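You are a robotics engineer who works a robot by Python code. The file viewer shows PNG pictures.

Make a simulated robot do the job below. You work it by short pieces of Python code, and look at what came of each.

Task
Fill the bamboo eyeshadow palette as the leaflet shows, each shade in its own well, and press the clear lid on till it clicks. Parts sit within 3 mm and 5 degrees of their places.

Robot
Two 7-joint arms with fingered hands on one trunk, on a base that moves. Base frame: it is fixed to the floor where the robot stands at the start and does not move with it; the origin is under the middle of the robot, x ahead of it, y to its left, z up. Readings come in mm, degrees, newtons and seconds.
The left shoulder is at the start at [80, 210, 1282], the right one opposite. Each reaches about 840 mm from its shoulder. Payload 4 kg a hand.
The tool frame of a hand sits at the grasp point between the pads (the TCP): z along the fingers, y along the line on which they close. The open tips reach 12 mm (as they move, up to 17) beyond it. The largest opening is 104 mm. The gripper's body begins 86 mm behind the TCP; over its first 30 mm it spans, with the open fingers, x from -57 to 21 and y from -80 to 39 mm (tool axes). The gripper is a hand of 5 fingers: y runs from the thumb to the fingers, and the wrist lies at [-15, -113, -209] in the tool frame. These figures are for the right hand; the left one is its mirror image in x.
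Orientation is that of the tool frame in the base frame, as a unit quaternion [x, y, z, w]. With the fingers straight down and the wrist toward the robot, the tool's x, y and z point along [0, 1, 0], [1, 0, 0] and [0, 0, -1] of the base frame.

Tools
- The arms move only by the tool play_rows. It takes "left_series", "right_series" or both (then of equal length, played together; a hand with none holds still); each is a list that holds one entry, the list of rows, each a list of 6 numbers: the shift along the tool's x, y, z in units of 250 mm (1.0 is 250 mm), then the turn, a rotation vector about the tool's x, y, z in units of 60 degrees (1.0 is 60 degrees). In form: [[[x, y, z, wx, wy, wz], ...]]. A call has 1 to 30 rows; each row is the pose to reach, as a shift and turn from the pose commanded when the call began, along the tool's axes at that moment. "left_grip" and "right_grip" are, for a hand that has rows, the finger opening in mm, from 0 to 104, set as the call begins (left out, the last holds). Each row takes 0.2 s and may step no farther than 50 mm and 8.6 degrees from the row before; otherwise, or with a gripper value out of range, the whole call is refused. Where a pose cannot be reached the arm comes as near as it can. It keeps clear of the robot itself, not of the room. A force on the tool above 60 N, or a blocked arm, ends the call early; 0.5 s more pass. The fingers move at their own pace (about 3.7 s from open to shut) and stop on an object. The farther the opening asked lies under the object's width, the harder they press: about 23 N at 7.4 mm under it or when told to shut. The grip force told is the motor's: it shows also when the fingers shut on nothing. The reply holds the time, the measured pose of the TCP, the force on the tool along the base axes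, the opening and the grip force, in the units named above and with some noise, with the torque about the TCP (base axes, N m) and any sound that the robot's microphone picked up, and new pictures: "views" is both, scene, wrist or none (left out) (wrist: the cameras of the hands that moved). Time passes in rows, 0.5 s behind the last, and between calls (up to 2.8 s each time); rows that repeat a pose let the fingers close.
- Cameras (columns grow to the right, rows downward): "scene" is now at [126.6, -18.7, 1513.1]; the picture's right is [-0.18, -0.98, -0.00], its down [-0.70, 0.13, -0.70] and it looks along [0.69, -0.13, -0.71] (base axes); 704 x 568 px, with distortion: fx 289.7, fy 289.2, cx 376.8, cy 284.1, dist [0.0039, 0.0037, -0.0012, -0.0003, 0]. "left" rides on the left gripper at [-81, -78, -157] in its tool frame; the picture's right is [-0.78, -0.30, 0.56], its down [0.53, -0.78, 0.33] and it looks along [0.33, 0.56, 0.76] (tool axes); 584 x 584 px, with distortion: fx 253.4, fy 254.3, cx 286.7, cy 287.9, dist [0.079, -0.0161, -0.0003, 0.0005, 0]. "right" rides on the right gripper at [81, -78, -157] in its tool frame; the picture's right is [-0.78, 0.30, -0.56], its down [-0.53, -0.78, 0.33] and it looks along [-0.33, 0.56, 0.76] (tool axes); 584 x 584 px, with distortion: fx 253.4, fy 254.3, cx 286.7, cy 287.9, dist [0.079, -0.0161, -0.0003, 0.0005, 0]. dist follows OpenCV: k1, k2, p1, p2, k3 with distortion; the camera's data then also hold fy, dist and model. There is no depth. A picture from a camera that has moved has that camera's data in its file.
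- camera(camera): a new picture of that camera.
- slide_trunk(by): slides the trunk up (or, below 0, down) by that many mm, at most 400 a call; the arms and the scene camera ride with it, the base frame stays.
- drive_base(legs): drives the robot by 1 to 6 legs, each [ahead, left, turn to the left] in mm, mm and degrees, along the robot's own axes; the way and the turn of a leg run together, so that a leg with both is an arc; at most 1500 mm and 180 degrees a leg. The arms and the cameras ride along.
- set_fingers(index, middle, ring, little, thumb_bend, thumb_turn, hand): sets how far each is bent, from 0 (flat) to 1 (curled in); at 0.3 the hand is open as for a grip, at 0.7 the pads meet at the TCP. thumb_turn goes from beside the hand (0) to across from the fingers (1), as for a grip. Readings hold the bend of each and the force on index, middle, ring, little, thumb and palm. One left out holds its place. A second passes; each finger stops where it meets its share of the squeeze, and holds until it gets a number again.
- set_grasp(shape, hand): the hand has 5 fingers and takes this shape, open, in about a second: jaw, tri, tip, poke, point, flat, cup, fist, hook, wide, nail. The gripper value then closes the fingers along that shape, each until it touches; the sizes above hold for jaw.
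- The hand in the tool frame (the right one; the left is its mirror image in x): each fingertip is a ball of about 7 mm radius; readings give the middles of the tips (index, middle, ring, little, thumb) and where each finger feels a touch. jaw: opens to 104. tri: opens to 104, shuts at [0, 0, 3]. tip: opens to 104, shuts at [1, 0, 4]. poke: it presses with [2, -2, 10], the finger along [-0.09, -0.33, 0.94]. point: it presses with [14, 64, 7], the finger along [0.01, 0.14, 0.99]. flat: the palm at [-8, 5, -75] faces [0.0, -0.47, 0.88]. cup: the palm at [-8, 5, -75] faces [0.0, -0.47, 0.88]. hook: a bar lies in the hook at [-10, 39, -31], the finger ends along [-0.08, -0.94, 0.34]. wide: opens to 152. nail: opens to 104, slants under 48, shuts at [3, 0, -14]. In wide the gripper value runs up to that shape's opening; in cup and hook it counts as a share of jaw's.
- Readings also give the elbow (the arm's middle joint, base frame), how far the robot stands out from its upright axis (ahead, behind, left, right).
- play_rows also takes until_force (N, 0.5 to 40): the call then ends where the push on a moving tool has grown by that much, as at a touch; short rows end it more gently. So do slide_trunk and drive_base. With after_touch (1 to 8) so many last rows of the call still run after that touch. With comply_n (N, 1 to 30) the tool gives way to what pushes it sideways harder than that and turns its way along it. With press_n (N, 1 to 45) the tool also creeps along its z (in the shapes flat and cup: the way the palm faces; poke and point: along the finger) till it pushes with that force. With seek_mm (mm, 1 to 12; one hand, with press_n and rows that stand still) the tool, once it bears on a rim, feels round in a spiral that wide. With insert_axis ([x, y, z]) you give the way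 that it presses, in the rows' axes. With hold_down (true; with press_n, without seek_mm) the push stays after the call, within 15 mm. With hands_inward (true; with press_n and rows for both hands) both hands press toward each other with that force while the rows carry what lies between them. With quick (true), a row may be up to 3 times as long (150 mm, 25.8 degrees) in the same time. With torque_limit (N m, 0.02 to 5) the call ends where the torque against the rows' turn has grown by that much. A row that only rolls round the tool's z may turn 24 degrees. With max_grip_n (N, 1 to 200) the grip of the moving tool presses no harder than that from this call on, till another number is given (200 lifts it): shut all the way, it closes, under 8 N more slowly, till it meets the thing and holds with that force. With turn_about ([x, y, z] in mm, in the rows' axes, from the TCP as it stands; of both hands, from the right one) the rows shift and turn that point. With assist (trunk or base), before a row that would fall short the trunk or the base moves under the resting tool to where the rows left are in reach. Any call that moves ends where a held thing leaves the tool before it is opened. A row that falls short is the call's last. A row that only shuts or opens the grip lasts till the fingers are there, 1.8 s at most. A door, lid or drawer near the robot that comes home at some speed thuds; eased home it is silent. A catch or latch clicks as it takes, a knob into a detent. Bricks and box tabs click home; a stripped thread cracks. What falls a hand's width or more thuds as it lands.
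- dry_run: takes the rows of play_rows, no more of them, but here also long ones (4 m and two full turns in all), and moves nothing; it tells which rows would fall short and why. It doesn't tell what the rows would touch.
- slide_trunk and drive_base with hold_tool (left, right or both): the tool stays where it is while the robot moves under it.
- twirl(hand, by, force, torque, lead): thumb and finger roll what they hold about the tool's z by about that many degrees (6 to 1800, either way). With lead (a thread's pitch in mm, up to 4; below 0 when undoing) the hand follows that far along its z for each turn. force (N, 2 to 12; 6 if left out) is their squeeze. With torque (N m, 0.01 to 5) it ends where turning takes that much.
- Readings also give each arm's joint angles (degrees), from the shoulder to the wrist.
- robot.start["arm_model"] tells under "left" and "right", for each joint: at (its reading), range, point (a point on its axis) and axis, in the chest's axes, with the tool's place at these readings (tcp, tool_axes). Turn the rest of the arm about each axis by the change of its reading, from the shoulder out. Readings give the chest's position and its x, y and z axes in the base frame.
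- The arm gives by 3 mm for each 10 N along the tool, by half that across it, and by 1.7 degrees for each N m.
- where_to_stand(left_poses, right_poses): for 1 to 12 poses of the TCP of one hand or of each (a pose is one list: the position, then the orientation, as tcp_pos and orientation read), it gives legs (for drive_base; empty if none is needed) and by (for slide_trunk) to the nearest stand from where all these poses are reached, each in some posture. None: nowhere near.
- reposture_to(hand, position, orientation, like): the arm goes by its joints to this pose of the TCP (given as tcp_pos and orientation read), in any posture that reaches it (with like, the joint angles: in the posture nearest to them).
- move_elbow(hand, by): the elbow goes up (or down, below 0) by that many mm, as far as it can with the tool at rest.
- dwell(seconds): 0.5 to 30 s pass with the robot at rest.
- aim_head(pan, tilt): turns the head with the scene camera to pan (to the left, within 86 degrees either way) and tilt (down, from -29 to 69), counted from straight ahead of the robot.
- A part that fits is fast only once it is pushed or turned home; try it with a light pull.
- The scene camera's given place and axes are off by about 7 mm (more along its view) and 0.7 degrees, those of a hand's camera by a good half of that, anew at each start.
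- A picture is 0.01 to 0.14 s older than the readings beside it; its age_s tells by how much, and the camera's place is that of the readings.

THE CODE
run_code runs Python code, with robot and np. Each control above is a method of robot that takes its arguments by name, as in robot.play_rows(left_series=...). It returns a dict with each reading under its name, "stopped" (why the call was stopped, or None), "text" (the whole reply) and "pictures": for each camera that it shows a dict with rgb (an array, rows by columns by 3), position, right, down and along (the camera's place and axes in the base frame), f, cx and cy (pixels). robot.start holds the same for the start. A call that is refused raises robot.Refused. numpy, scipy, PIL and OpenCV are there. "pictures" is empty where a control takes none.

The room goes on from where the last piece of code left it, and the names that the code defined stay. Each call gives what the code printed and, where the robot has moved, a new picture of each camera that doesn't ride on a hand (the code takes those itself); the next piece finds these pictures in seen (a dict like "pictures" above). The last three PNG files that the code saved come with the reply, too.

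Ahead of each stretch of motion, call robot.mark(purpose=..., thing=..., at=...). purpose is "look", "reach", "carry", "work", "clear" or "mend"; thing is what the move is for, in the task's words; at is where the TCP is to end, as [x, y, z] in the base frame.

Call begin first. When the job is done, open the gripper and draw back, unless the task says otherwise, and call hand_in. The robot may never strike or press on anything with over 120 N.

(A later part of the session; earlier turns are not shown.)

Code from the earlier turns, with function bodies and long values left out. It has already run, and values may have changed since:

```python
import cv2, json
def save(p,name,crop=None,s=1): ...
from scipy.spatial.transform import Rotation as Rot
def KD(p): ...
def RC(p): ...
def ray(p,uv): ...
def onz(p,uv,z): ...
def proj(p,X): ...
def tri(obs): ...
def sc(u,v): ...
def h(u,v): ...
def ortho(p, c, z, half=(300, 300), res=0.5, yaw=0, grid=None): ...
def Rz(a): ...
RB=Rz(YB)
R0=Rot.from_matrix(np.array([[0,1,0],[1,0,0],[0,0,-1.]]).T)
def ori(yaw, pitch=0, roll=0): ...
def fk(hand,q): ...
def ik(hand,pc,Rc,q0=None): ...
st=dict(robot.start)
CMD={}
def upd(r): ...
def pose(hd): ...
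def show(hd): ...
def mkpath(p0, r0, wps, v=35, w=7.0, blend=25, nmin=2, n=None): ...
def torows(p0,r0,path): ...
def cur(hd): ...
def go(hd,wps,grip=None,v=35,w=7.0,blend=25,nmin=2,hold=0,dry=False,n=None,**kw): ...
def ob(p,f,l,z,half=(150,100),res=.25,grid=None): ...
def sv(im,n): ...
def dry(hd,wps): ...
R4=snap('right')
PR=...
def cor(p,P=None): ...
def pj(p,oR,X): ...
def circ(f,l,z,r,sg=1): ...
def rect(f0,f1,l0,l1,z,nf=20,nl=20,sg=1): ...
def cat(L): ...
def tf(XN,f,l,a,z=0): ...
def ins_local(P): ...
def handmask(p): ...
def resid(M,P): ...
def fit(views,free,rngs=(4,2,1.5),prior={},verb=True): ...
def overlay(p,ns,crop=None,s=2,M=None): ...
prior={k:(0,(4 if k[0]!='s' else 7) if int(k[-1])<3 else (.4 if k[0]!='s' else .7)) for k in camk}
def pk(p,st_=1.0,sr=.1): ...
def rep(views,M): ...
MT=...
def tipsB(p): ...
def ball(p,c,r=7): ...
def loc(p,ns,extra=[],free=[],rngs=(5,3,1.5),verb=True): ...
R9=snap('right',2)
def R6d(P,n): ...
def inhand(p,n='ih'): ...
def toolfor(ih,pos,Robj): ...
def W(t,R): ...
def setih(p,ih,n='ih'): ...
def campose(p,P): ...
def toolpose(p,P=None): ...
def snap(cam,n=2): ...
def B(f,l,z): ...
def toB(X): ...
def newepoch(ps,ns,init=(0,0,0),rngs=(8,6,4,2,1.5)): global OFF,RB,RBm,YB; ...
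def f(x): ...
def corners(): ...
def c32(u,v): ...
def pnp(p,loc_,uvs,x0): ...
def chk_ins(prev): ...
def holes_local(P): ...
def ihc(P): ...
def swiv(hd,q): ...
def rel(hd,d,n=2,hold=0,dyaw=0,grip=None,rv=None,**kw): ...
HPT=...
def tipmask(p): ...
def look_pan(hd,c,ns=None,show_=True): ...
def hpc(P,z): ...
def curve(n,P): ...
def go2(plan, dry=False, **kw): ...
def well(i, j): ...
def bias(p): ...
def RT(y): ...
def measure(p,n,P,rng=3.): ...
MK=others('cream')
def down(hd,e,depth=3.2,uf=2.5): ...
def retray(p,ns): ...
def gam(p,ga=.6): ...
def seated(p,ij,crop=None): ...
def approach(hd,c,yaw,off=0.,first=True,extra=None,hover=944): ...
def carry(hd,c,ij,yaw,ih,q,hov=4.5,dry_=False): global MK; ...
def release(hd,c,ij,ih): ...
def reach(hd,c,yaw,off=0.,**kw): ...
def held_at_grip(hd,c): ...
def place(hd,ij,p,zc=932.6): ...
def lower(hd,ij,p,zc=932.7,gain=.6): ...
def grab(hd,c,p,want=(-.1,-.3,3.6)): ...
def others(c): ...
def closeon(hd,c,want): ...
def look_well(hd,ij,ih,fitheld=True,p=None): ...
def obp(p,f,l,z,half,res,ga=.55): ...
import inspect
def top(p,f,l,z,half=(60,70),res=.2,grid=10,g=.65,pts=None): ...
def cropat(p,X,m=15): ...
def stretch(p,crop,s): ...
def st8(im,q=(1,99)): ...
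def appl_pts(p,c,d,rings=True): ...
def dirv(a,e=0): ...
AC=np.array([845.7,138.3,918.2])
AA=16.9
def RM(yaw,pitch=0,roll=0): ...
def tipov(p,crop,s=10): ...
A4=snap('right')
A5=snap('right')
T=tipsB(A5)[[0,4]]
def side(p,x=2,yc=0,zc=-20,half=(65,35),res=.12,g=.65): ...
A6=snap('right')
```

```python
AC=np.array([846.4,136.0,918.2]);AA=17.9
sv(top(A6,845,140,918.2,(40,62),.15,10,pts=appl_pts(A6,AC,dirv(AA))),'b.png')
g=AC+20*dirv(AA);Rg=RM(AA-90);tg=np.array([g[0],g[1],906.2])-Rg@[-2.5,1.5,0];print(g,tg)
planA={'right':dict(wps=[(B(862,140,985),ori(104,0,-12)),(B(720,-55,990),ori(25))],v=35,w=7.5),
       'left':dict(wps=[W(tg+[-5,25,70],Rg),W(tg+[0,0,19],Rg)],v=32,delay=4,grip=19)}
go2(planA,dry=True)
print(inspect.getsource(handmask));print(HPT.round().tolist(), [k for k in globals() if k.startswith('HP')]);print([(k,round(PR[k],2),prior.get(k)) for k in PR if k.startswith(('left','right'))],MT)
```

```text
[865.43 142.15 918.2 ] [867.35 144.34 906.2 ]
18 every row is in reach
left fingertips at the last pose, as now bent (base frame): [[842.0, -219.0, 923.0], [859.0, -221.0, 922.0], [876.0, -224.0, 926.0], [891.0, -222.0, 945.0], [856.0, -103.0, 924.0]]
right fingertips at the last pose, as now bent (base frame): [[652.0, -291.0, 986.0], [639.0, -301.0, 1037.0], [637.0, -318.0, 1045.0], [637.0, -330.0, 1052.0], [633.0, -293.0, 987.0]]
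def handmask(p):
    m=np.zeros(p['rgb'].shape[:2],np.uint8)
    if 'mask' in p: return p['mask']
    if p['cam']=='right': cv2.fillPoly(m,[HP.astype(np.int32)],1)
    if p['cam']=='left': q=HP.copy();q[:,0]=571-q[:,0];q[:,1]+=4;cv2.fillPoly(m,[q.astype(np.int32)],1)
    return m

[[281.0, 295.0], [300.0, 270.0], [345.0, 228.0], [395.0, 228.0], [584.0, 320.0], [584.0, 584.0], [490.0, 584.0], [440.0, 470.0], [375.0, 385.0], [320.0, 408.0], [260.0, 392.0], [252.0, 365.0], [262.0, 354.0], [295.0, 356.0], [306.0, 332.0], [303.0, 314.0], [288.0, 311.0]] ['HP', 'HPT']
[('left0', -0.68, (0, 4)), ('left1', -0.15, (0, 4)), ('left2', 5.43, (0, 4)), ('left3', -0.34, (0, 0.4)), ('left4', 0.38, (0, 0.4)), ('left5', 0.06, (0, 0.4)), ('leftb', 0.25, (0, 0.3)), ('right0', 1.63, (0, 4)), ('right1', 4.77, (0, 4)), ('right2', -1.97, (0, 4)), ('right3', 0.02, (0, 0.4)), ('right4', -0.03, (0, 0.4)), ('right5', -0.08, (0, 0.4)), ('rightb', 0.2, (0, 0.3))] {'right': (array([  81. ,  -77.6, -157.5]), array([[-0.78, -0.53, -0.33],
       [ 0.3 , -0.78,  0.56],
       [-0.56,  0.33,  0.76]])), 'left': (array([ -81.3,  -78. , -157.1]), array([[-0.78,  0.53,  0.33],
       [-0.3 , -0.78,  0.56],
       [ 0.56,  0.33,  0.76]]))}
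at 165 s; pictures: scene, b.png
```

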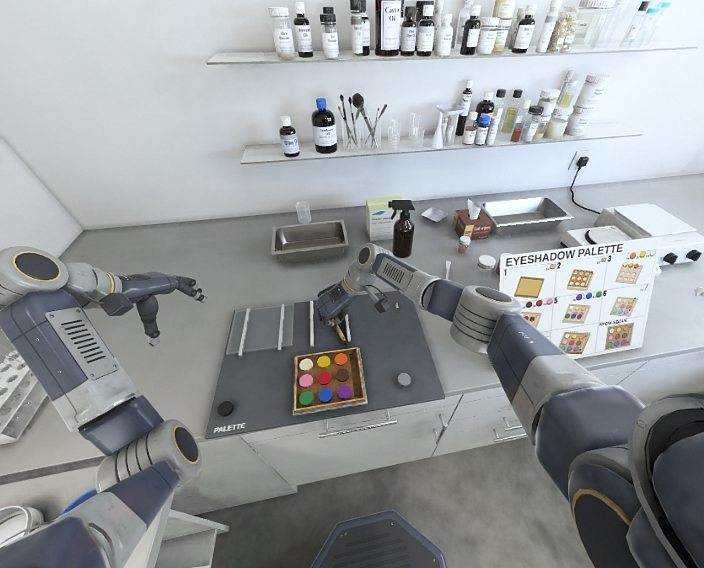

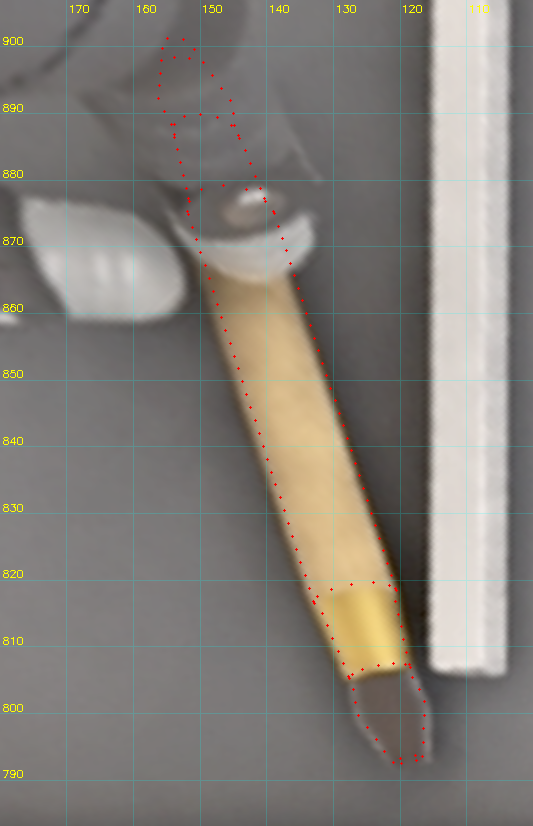

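```python
robot.mark(purpose='mend',thing='applicator',at=B(*(tg+[0,0,19])).tolist())
upd(robot.set_grasp(shape='nail',hand='left'))
go2(planA)
def nailmask(p):
    tipmask(p);m=p['mask'];t,R=toolpose(p);ft=np.array(p['st'][p['cam']+'_fingertips'])
    for c,d in((ft[0],[[0,0,0],[0,20,-6],[0,40,-25],[0,20,-60]]),(ft[4],[[0,0,0],[0,-24,-5],[0,-28,-45]])):
        X=np.vstack([ball(p,t+R@(c+e),11) for e in np.array(d)]);cv2.fillPoly(m,[cv2.convexHull(pj(p,campose(p,PR),X).round().astype(np.int32))],1)
B1=snap('left');pk(B1);nailmask(B1);M=loc(B1,MK+['tray','mat'],rngs=(7,4,2))
print([(m['n'],len(m['i'])) for m in M],tipsB(B1)[[0,4]],st['left_fingertips'],st['left_joint angles'],toB(st['left_elbow']))
T=tipsB(B1)[[0,4]]
sv(overlay(gam(B1,.7),MK+['tray','mat',appl_pts(B1,AC,dirv(AA))],None,2),'a.png')
sv(overlay(gam(B1,.7),['r0',appl_pts(B1,AC,dirv(AA)),ball(B1,T[0],7),ball(B1,T[1],8)],(230,260,410,420),6),'b.png')
C1=snap('right');pk(C1);tipmask(C1);M=loc(C1,MK+['tray','mat'])
sv(overlay(gam(C1,.7),MK+['tray','mat',ball(C1,T[0],7),ball(C1,T[1],8)],(0,0,380,330),3),'c.png')
```

```text
right t 171.0 B [719.48 -56.06 992.3 ] ypr [25.1  -0.16 -0.  ] F [-0.4, -0.7, 0.5] w 5.9 gf 0.0 ff [0.0, 0.0, 0.0, 0.0, 0.0, 0.0] stop None
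left t 171.0 B [864.62 144.19 928.2 ] ypr [-71.97   0.12   0.23] F [0.1, 0.0, -0.3] w 19.6 gf 0.2 ff [0.2, 0.0, 0.1, 0.1, 0.0, 0.1] stop None
n 113 med 0.16 
tool [863.33 146.27 929.63] [-72.04   0.15   0.39] off [-1.97  3.2   3.29  0.03 -0.08  0.03]
[('grey', 6), ('r0', 8), ('r1', 21), ('tray', 42), ('mat', 36)] [[866.   129.33 942.67]
 [855.7  161.73 944.46]] [[-2.6, 16.9, -13.1], [8.7, -4.2, -47.0], [24.9, -7.2, -55.4], [36.7, -8.9, -62.4], [-2.4, -17.1, -14.8]] [-8.1, 50.4, -4.1, 36.9, 37.1, -71.3, -69.2] [ 541.23  309.65 1134.1 ]
n 139 med 0.122 
tool [718.85 -54.23 992.14] [25.13 -0.03 -0.07] off [-0.03  0.9   0.19 -0.05  0.04  0.05]
at 171 s; pictures: scene, a.png, b.png, c.png
```

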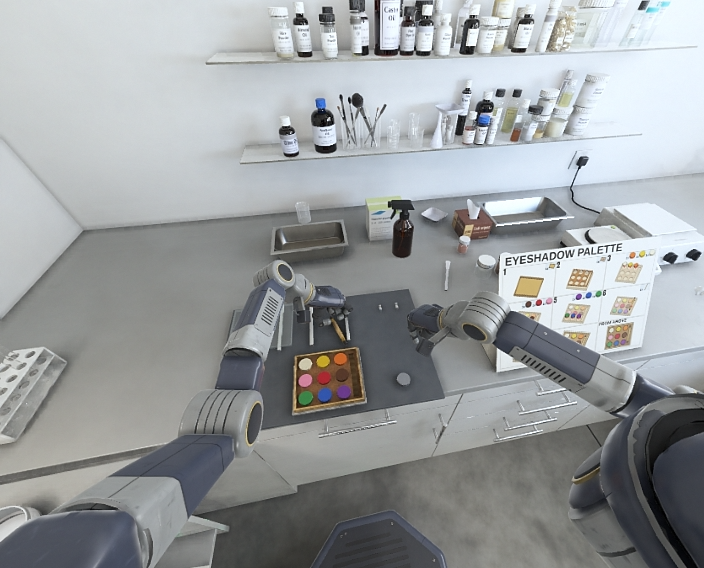

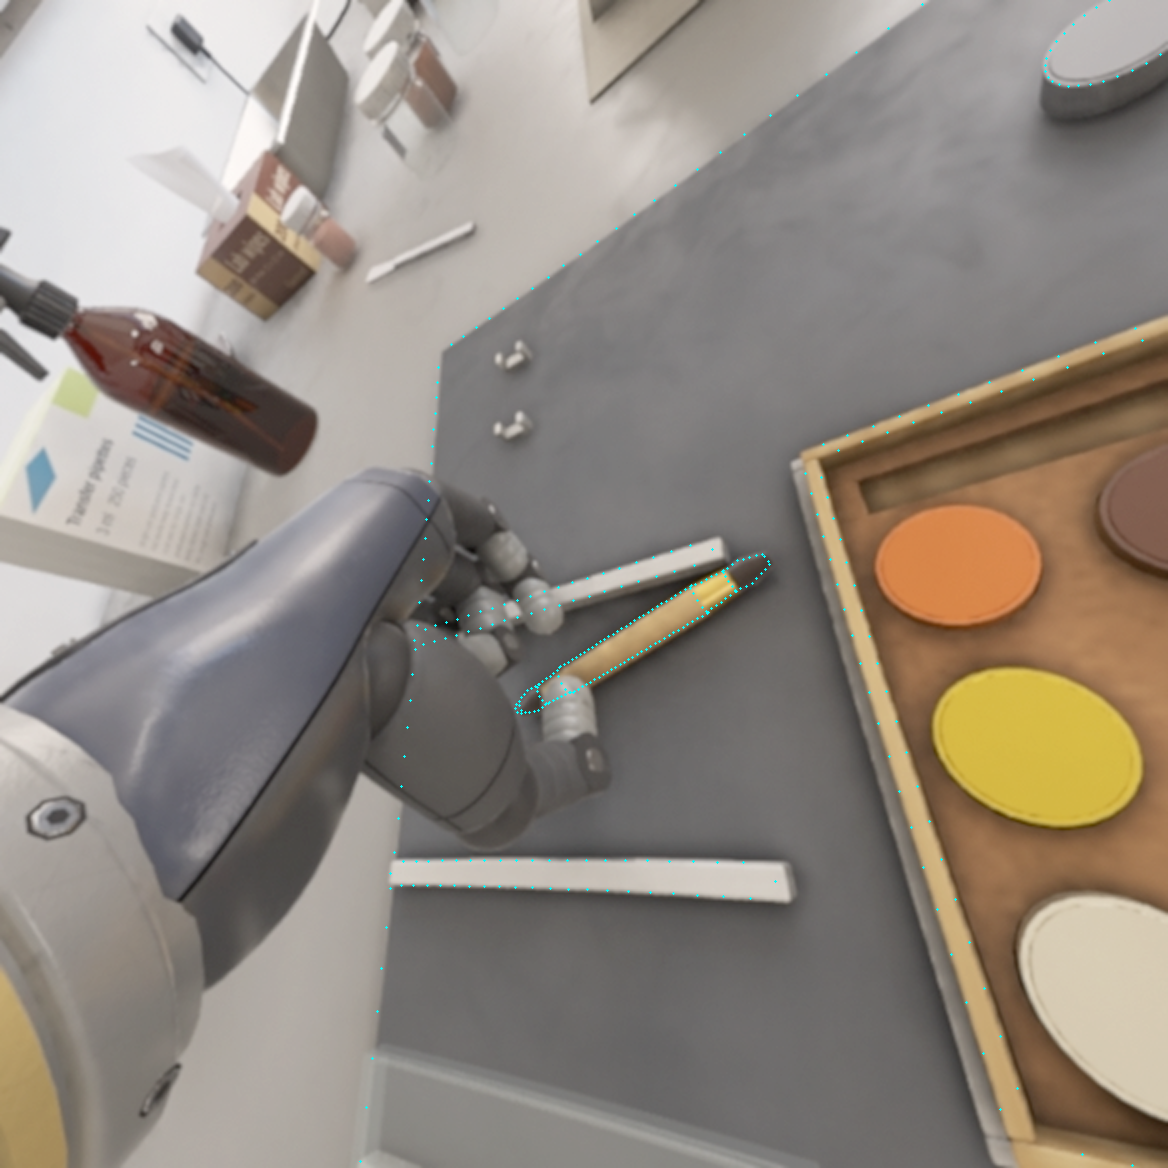

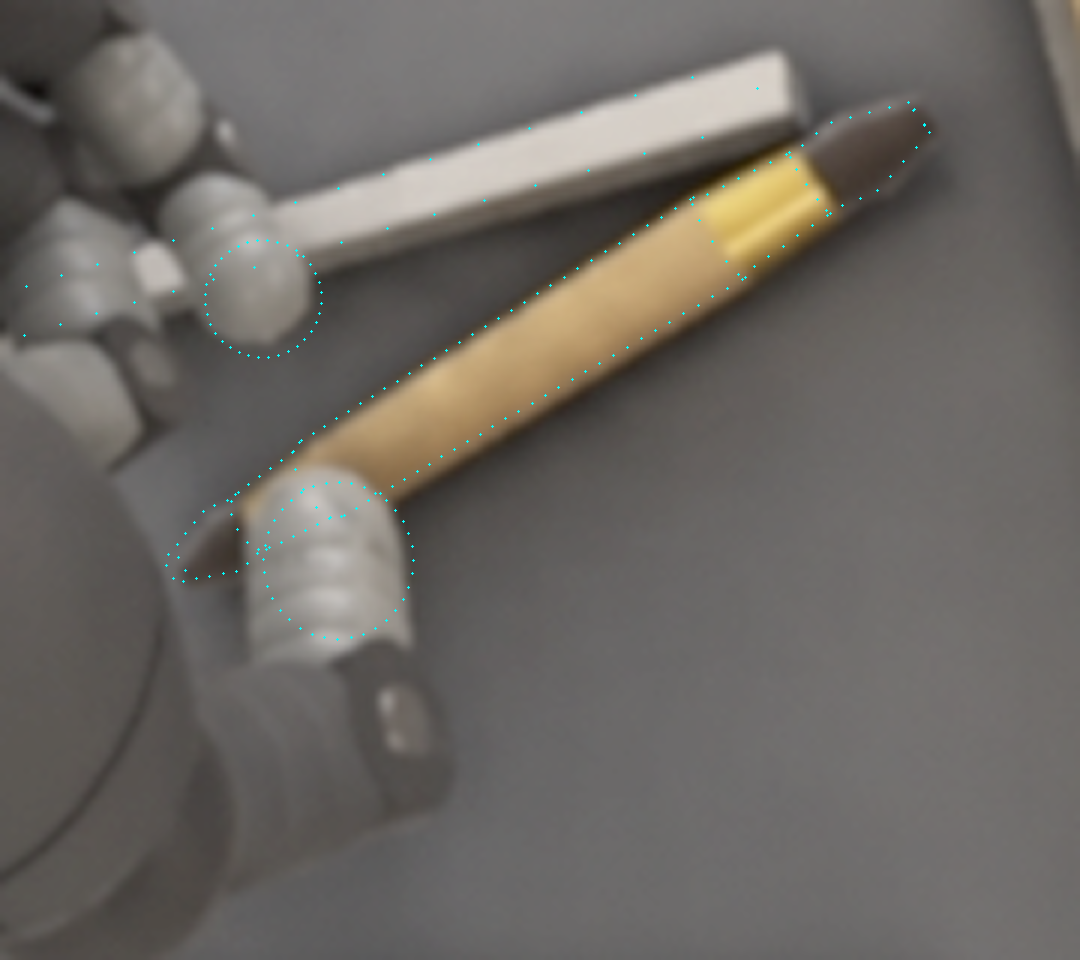

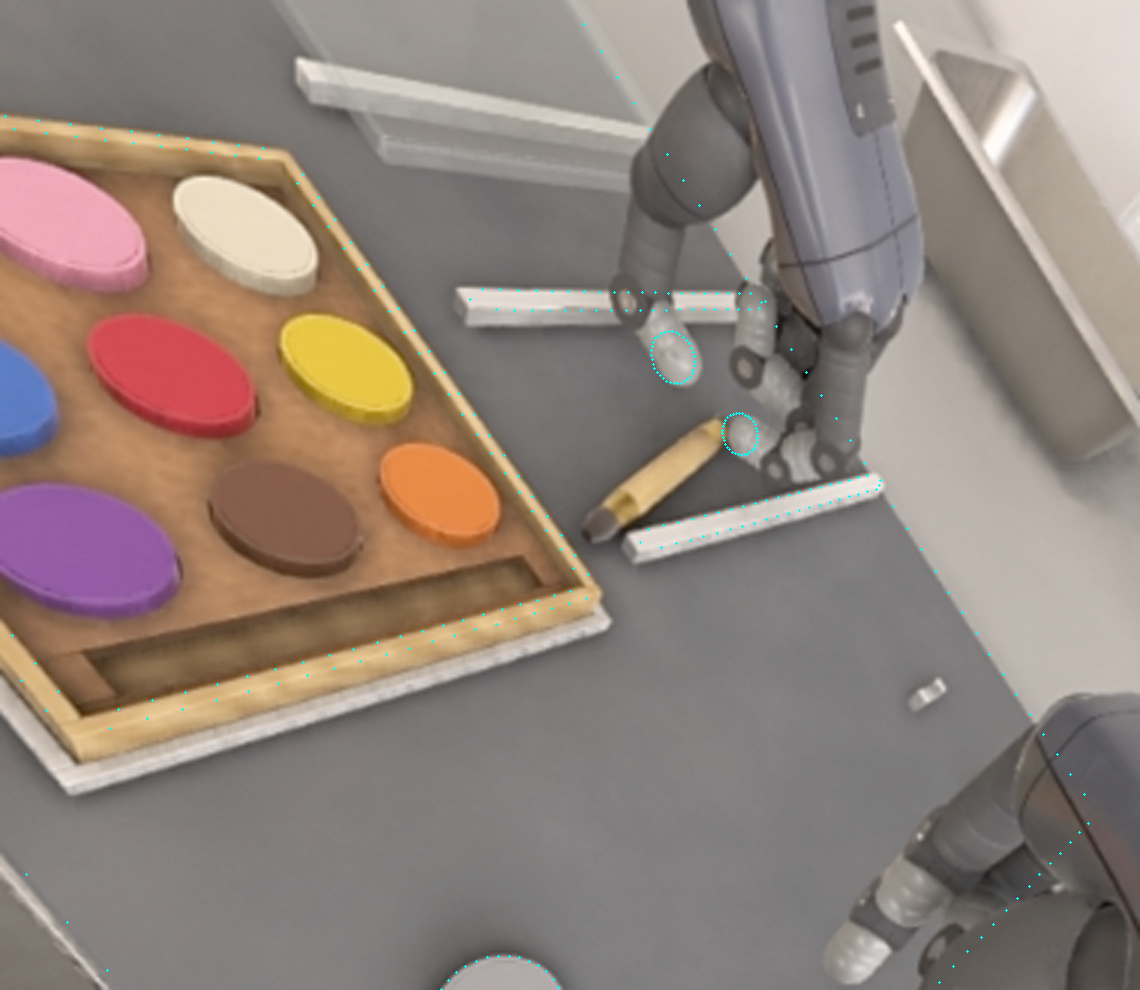

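```python
PR['left0']+=1.1;PR['left1']+=1.55
def locw(p,ns=None,s=3.,verb=True):
    ns=ns or MK+['tray','mat']
    M=fit([(p,ns)],pk(p,s,.12),(6,3,2,1.5),prior,False);t,R=toolpose(p)
    if verb:print(p['cam'],'tool',t,(Rot.from_matrix(R)*R0.inv()).as_euler('ZYX',degrees=True),'off',np.array([PR['p%d_%d'%(p['id'],i)] for i in range(6)]),[(m['n'],len(m['i'])) for m in M])
locw(B1);T=tipsB(B1)[[0,4]];print(T)
AC=np.array([845.7,136.5,918.2]);AA=18.3
sv(np.hstack([overlay(gam(B1,.7),[ball(B1,T[0],7),ball(B1,T[1],8)],(250,280,310,380),9),overlay(gam(C1,.7),[ball(C1,T[0],7),ball(C1,T[1],8)],(205,100,265,160),15)]),'a.png')
sv(np.hstack([top(p,845,140,918.2,(30,62),.15,10,pts=appl_pts(p,AC,dirv(AA))) for p in (A6,B1,C1)]),'b.png')
print((T-AC)@np.array([dirv(AA),dirv(AA+90),[0,0,1]]).T)
```

```text
left tool [863.81 144.84 930.96] [-72.05   0.13   0.46] off [-1.71  1.77  4.48  0.03 -0.15  0.07] [('grey', 6), ('r0', 8), ('r1', 21), ('tray', 42), ('mat', 36)]
[[866.45 127.9  944.  ]
 [856.15 160.3  945.78]]
[[ 17.   -14.68  25.8 ]
 [ 17.4   19.31  27.58]]
at 171 s; pictures: a.png, b.png
```

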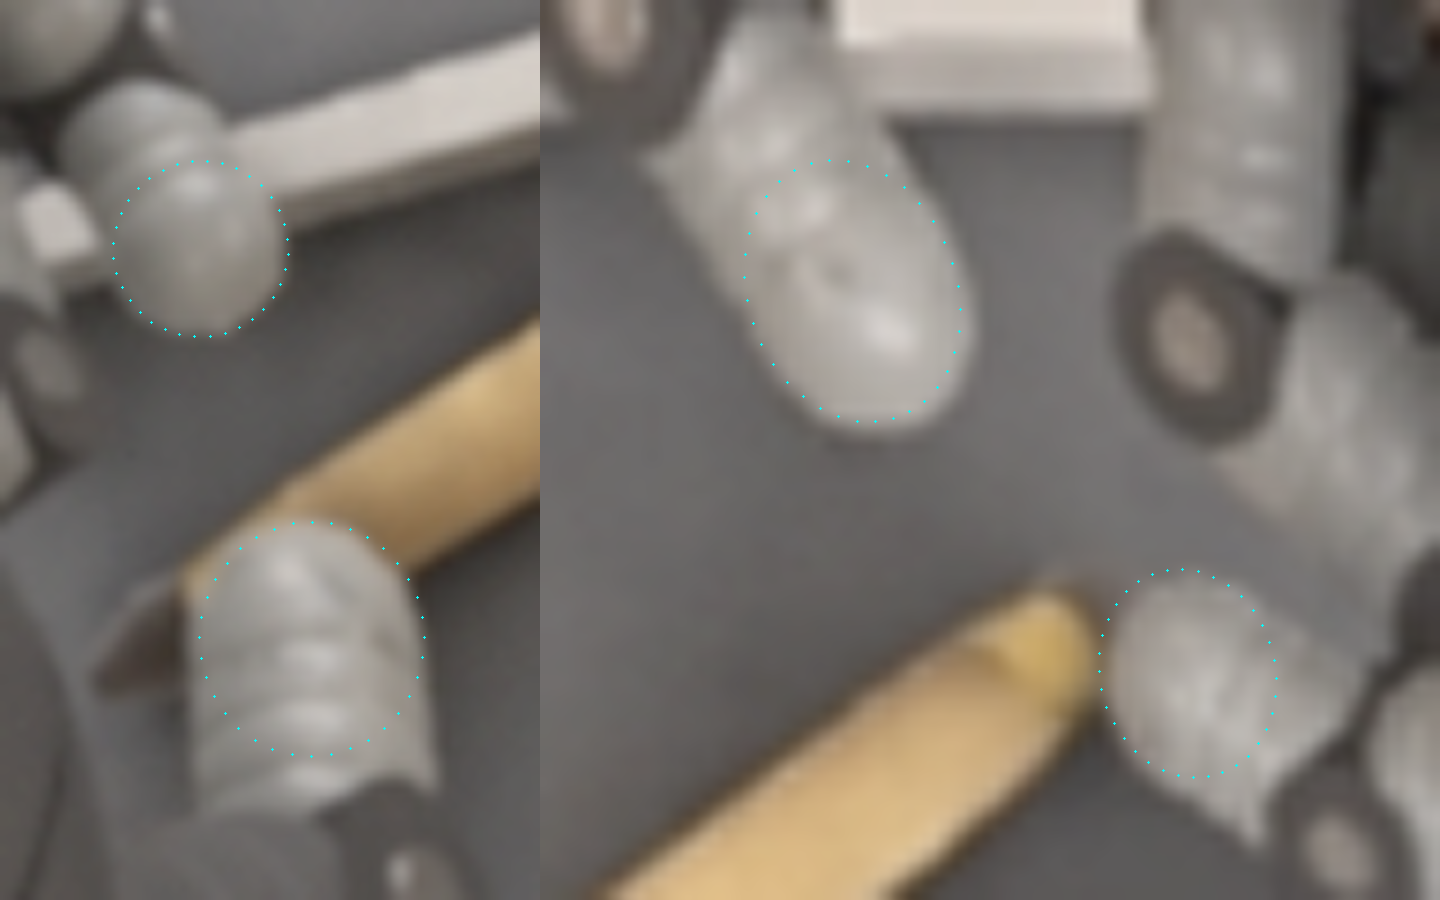

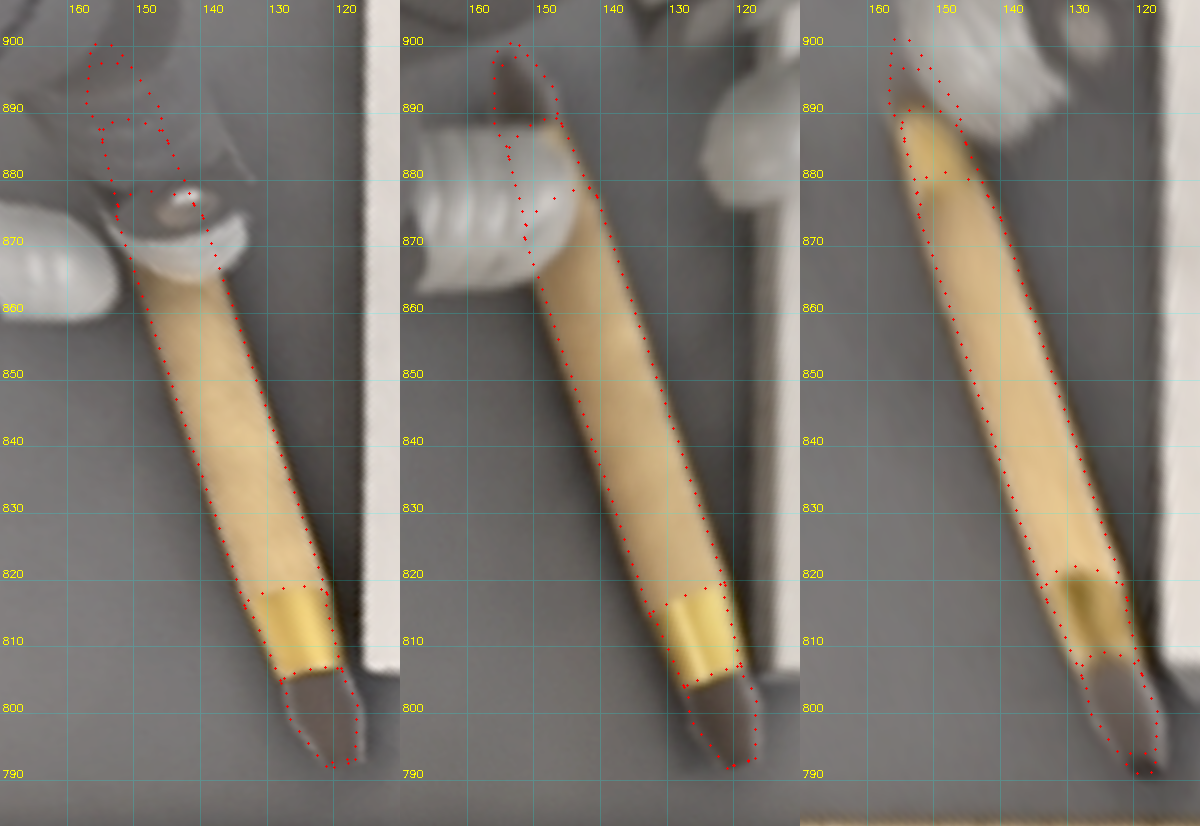

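```python
p0,r0=cur('left');d=3*dirv(AA)-.6*dirv(AA+90)
robot.mark(purpose='reach',thing='applicator',at=(p0+RB.apply(d+[0,0,-24])).tolist())
go('left',[(p0+RB.apply(d+[0,0,-10]),r0),(p0+RB.apply(d+[0,0,-21]),r0)],v=6,blend=.1)
def lookL(name='b.png',crop=(230,260,410,420)):
    p=snap('left');pk(p);nailmask(p);locw(p);T=tipsB(p)[[0,4]]
    print((T-AC)@np.array([dirv(AA),dirv(AA+90),[0,0,1]]).T)
    sv(overlay(gam(p,.7),[appl_pts(p,AC,dirv(AA)),ball(p,T[0],7),ball(p,T[1],8)],crop,6),name);return p
B2=lookL('a.png')
T=(tipsB(B2)[[0,4]]-AC)@dirv(AA+90)
if -18<T[0]<-12 and abs(st['left_contact_force'][2])<3:
    rel('left',(0,0,0),4,press_n=3)
    B3=lookL('b.png')
C2=snap('right');save(gam(C2,.7),'c.png',(180,100,310,200),8)
```

```text
left t 172.3 B [867.   143.63 907.9 ] ypr [-71.97   0.12   0.23] F [0.1, 0.2, 2.6] w 19.6 gf 0.0 ff [3.7, 0.0, 0.0, 0.0, 0.1, 0.0] stop None
  > left joints allow a turn about the tool's z of: [10.0, -130.0]
left tool [866.49 144.66 911.38] [-71.96  -0.02   0.52] off [-1.8   0.81  4.3  -0.01 -0.23  0.04] [('r0', 7), ('r1', 21), ('tray', 39), ('mat', 36)]
[[ 19.5  -15.66   6.26]
 [ 19.84  18.33   7.95]]
left t 173.6 B [866.89 143.37 908.  ] ypr [-71.97  -0.1    0.35] F [0.7, 0.3, 3.2] w 18.8 gf 0.1 ff [4.3, 0.0, 0.0, 0.0, 0.0, 0.0] stop None
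  tips [-3.8, 17.5, -13.1] [-2.4, -17.1, -14.8] M [-0.1, -0.02, 0.0]
  > left_mean force: [-0.24, 0.19, 3.4]
  > left_touch: [[-0.2, 33.4, -12.6], -, -, -, -]
left tool [866.42 144.43 911.34] [-72.    -0.21   0.45] off [-2.65 -0.21  4.31  0.02 -0.24  0.04] [('r0', 7), ('r1', 21), ('tray', 39), ('mat', 36)]
[[ 18.17 -16.41   6.28]
 [ 19.74  18.19   7.86]]
at 174 s; pictures: scene, a.png, b.png, c.png
```

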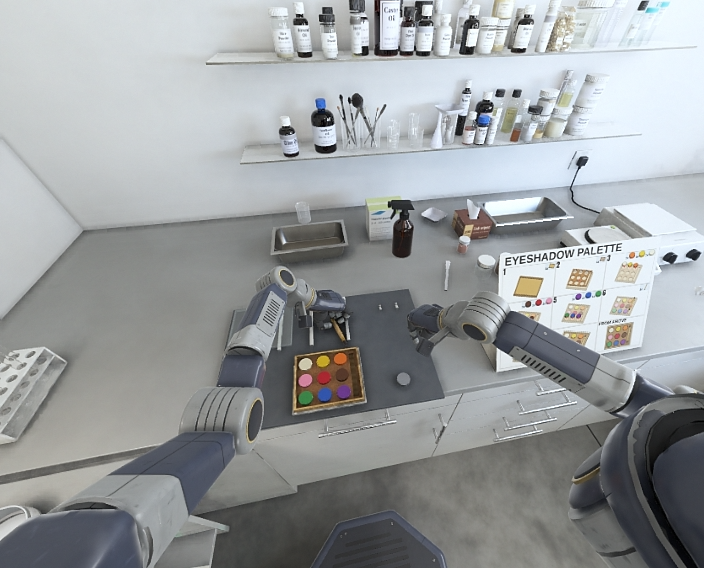

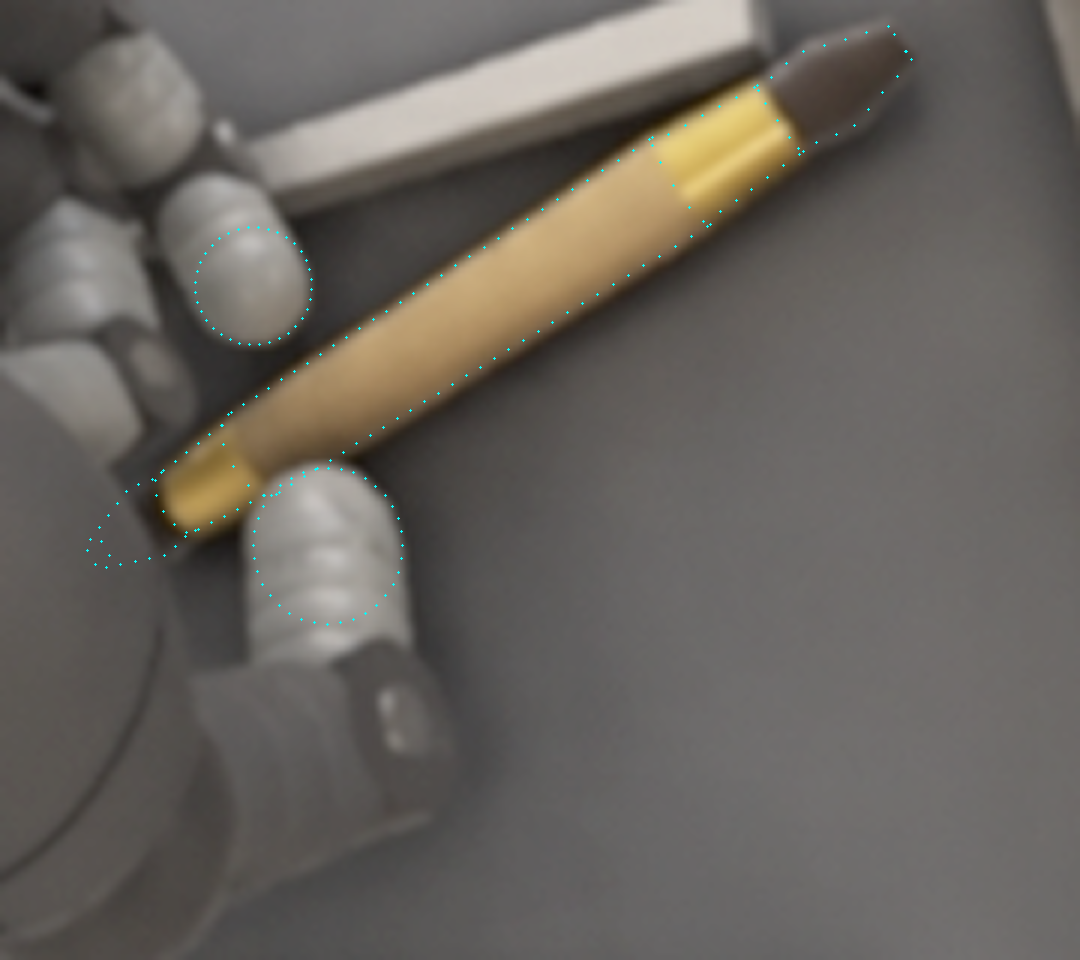

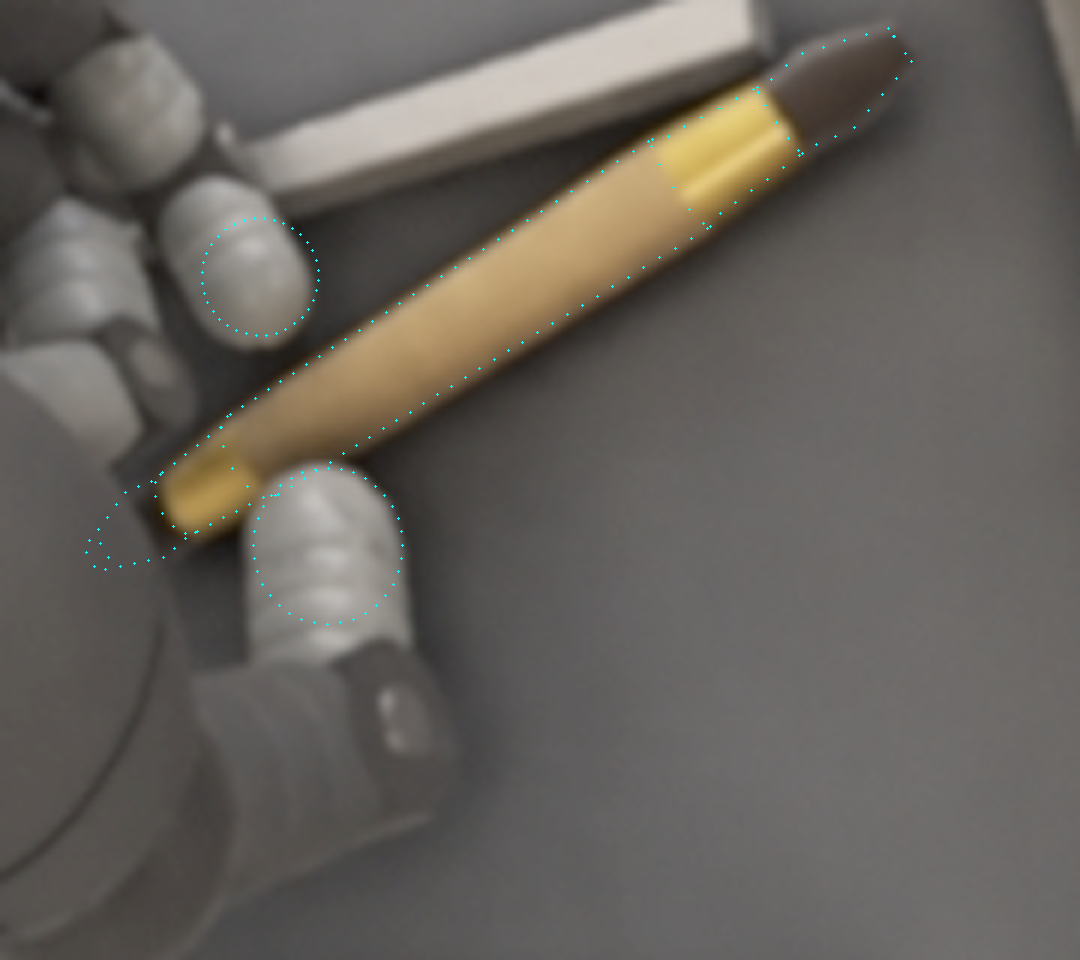

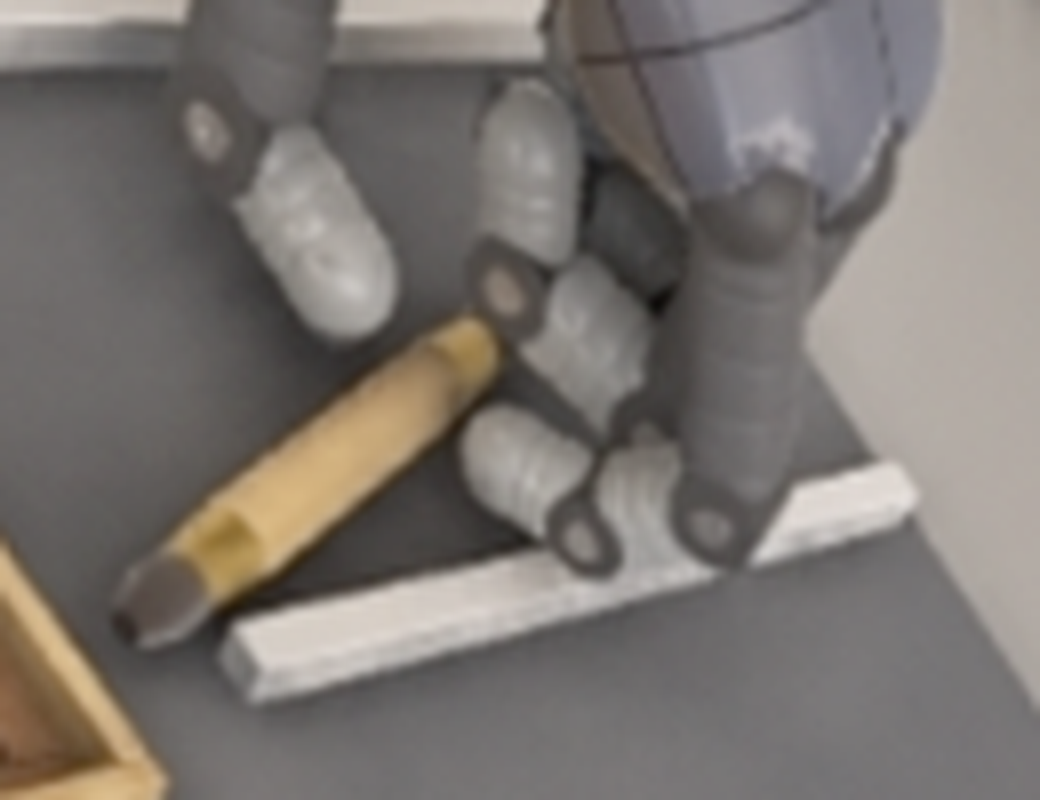

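```python
def about(hd,pt,dtool,rvtool,n=3,hold=0,grip=None,**kw):
    rows=[list(np.array(dtool,float)*(i+1)/n/250)+list(np.array(rvtool,float)*(i+1)/n/60) for i in range(n)];rows+=[rows[-1]]*hold
    a={hd+'_series':[rows]}
    if grip is not None:a[hd+'_grip']=grip
    r=upd(robot.play_rows(**a,turn_about=list(map(float,pt)),**kw));CMD.pop(hd,None);show(hd);ft=st[hd+'_fingertips'];print('  tips',ft[0],ft[4],'M',st[hd+'_moment'])
    for ln in r['text'].split('\n'):
        if not ln.startswith(('left_','right_','time','trunk travel','robot x','stands out','chest','head pan')) and 'joints allow' not in ln or (ln.startswith(hd) and ('mean' in ln or 'touch' in ln)): print('  >',ln)
about('left',(0,30,-8.5),(0,-2,0),(-6.2,0,0),n=4,hold=1,press_n=3)
B4=lookL('b.png')
C2=snap('right');pk(C2);tipmask(C2);loc(C2,MK+['tray','mat']);T=tipsB(B4)[[0,4]]
sv(overlay(gam(C2,.7),[ball(C2,T[0],7),ball(C2,T[1],8)],(180,100,310,200),8),'c.png')
```

```text
left t 174.7 B [867.43 145.53 904.1 ] ypr [-72.08  -6.2   -0.14] F [0.3, 0.0, 0.4] w 19.5 gf 0.0 ff [1.7, 0.0, 0.0, 0.0, 0.5, 0.0] stop None
  tips [-3.2, 17.0, -13.9] [-2.4, -17.1, -14.8] M [-0.03, 0.01, -0.04]
  > left_touch: [[1.7, 34.0, -17.8], -, -, -, [0.1, -19.3, -8.1]]
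left tool [865.57 145.74 907.5 ] [-71.97  -6.31  -0.01] off [-2.21 -0.36  3.6   0.01 -0.28 -0.07] [('r0', 7), ('r1', 41), ('tray', 39), ('mat', 35)]
[[ 18.49 -12.82   4.98]
 [ 19.45  21.17   2.13]]
n 131 med 0.121 
tool [718.67 -54.24 992.3 ] [25.14 -0.06 -0.07] off [-0.11  0.9   0.22 -0.05  0.04  0.05]
at 175 s; pictures: scene, b.png, c.png
```

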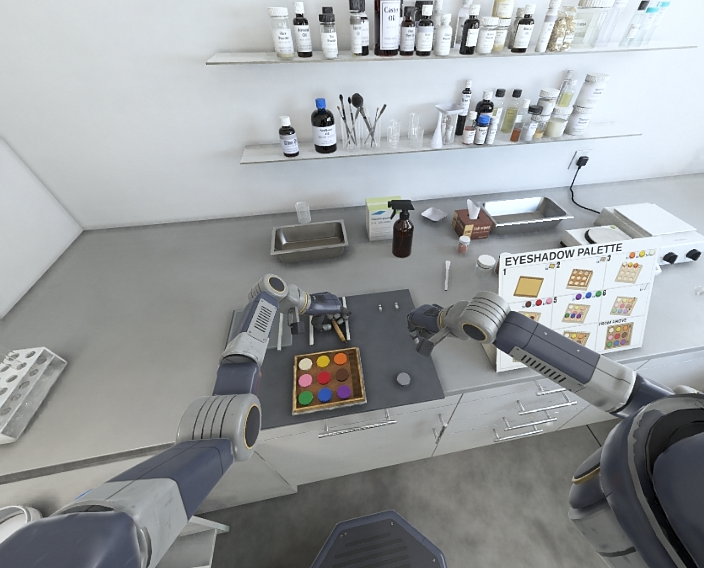

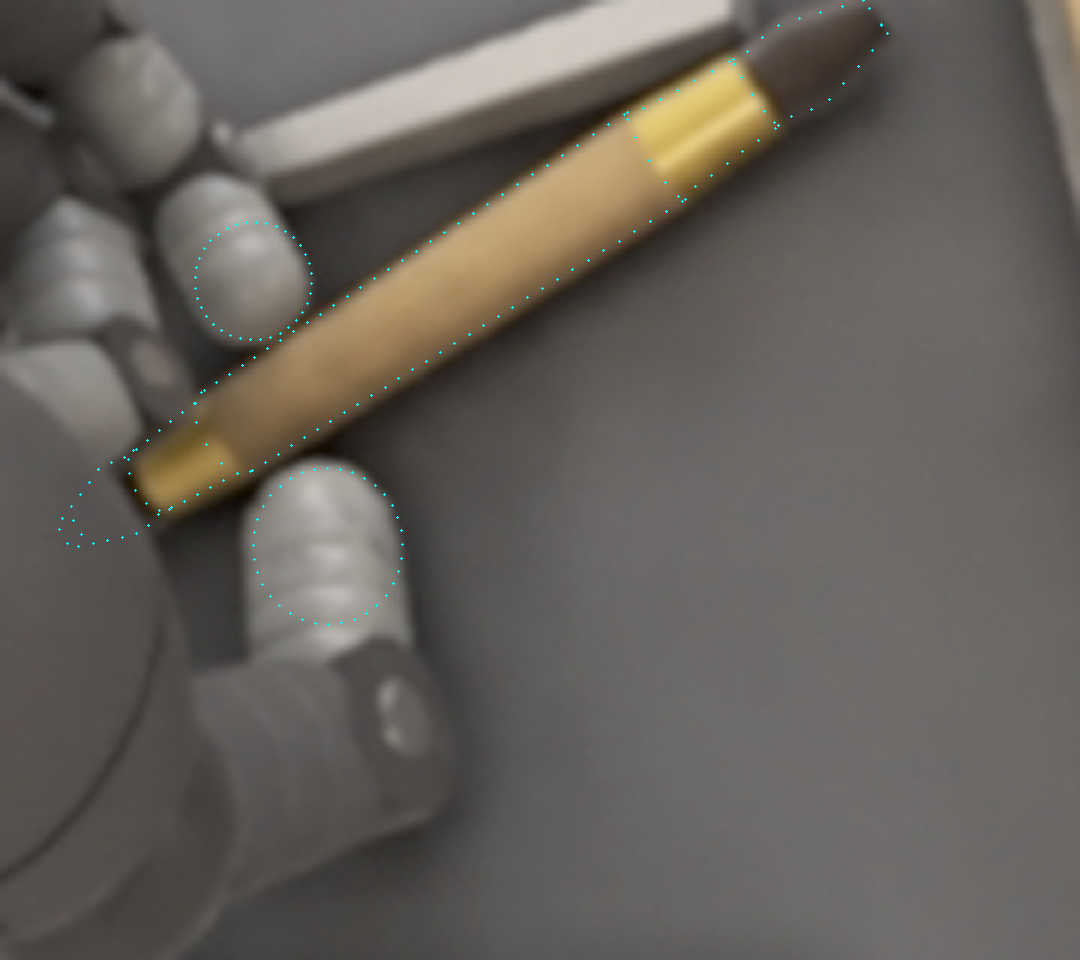

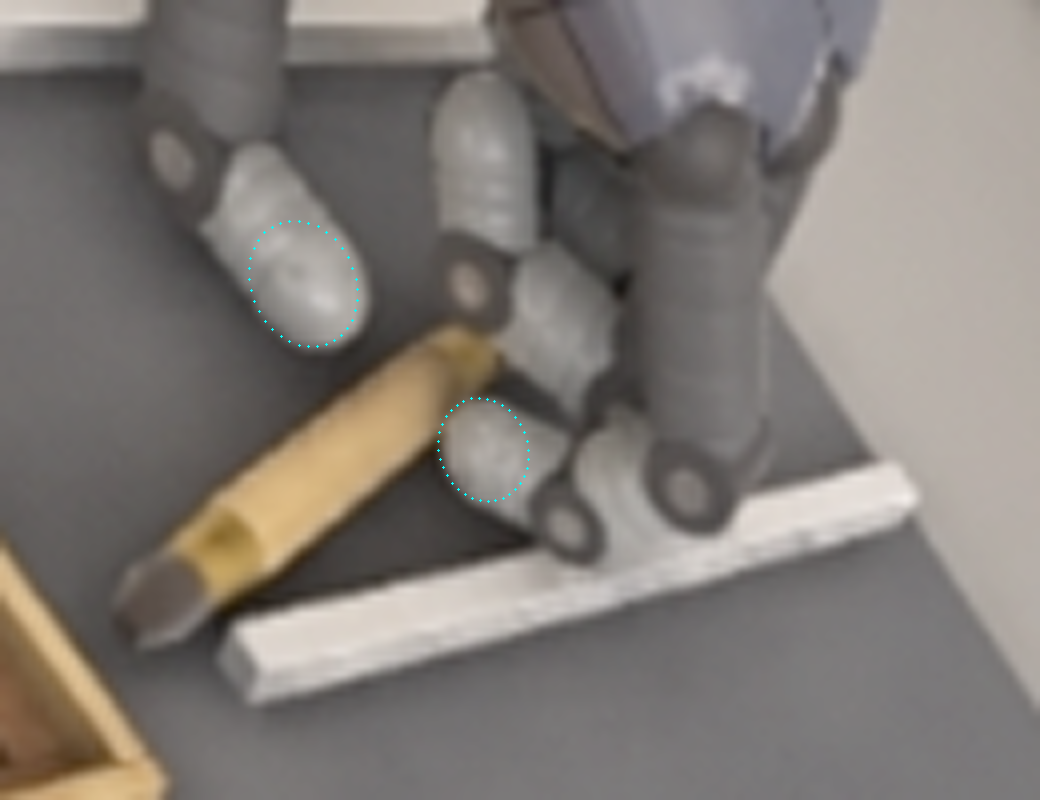

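```python
rel('left',(0,0,0),5,grip=0,max_grip_n=5,press_n=3)
B5=lookL('b.png',(230,250,410,410))
C3=snap('right');pk(C3);tipmask(C3);loc(C3,MK+['tray','mat']);T=tipsB(B5)[[0,4]]
sv(overlay(gam(C3,.7),[ball(C3,T[0],7),ball(C3,T[1],8)],(180,100,310,200),8),'c.png')
```

```text
left t 176.8 B [867.56 144.39 902.4 ] ypr [-72.08  -6.08  -0.14] F [1.3, 0.3, 4.4] w 7.7 gf 5.0 ff [4.0, 0.1, 0.0, 0.0, 6.0, 0.0] stop None
  tips [-3.2, 8.1, -14.1] [-2.0, -12.1, -15.7] M [0.02, 0.01, -0.02]
  > left_mean force: [0.32, 0.67, 1.91]
  > left_touch: [[-3.5, 3.7, -12.9], -, -, -, [-1.6, -7.9, -13.6]]
left tool [865.7  145.4  905.91] [-71.95  -6.16  -0.02] off [-2.53  0.62  3.76  0.04 -0.26 -0.06] [('r0', 7), ('r1', 41), ('tray', 39), ('mat', 35)]
[[18.56 -4.36  2.6 ]
 [19.85 15.89  2.02]]
n 142 med 0.136 
tool [718.11 -54.   992.55] [25.1  -0.11 -0.14] off [-0.45  2.46  0.39 -0.01  0.    0.02]
at 177 s; pictures: scene, b.png, c.png
```

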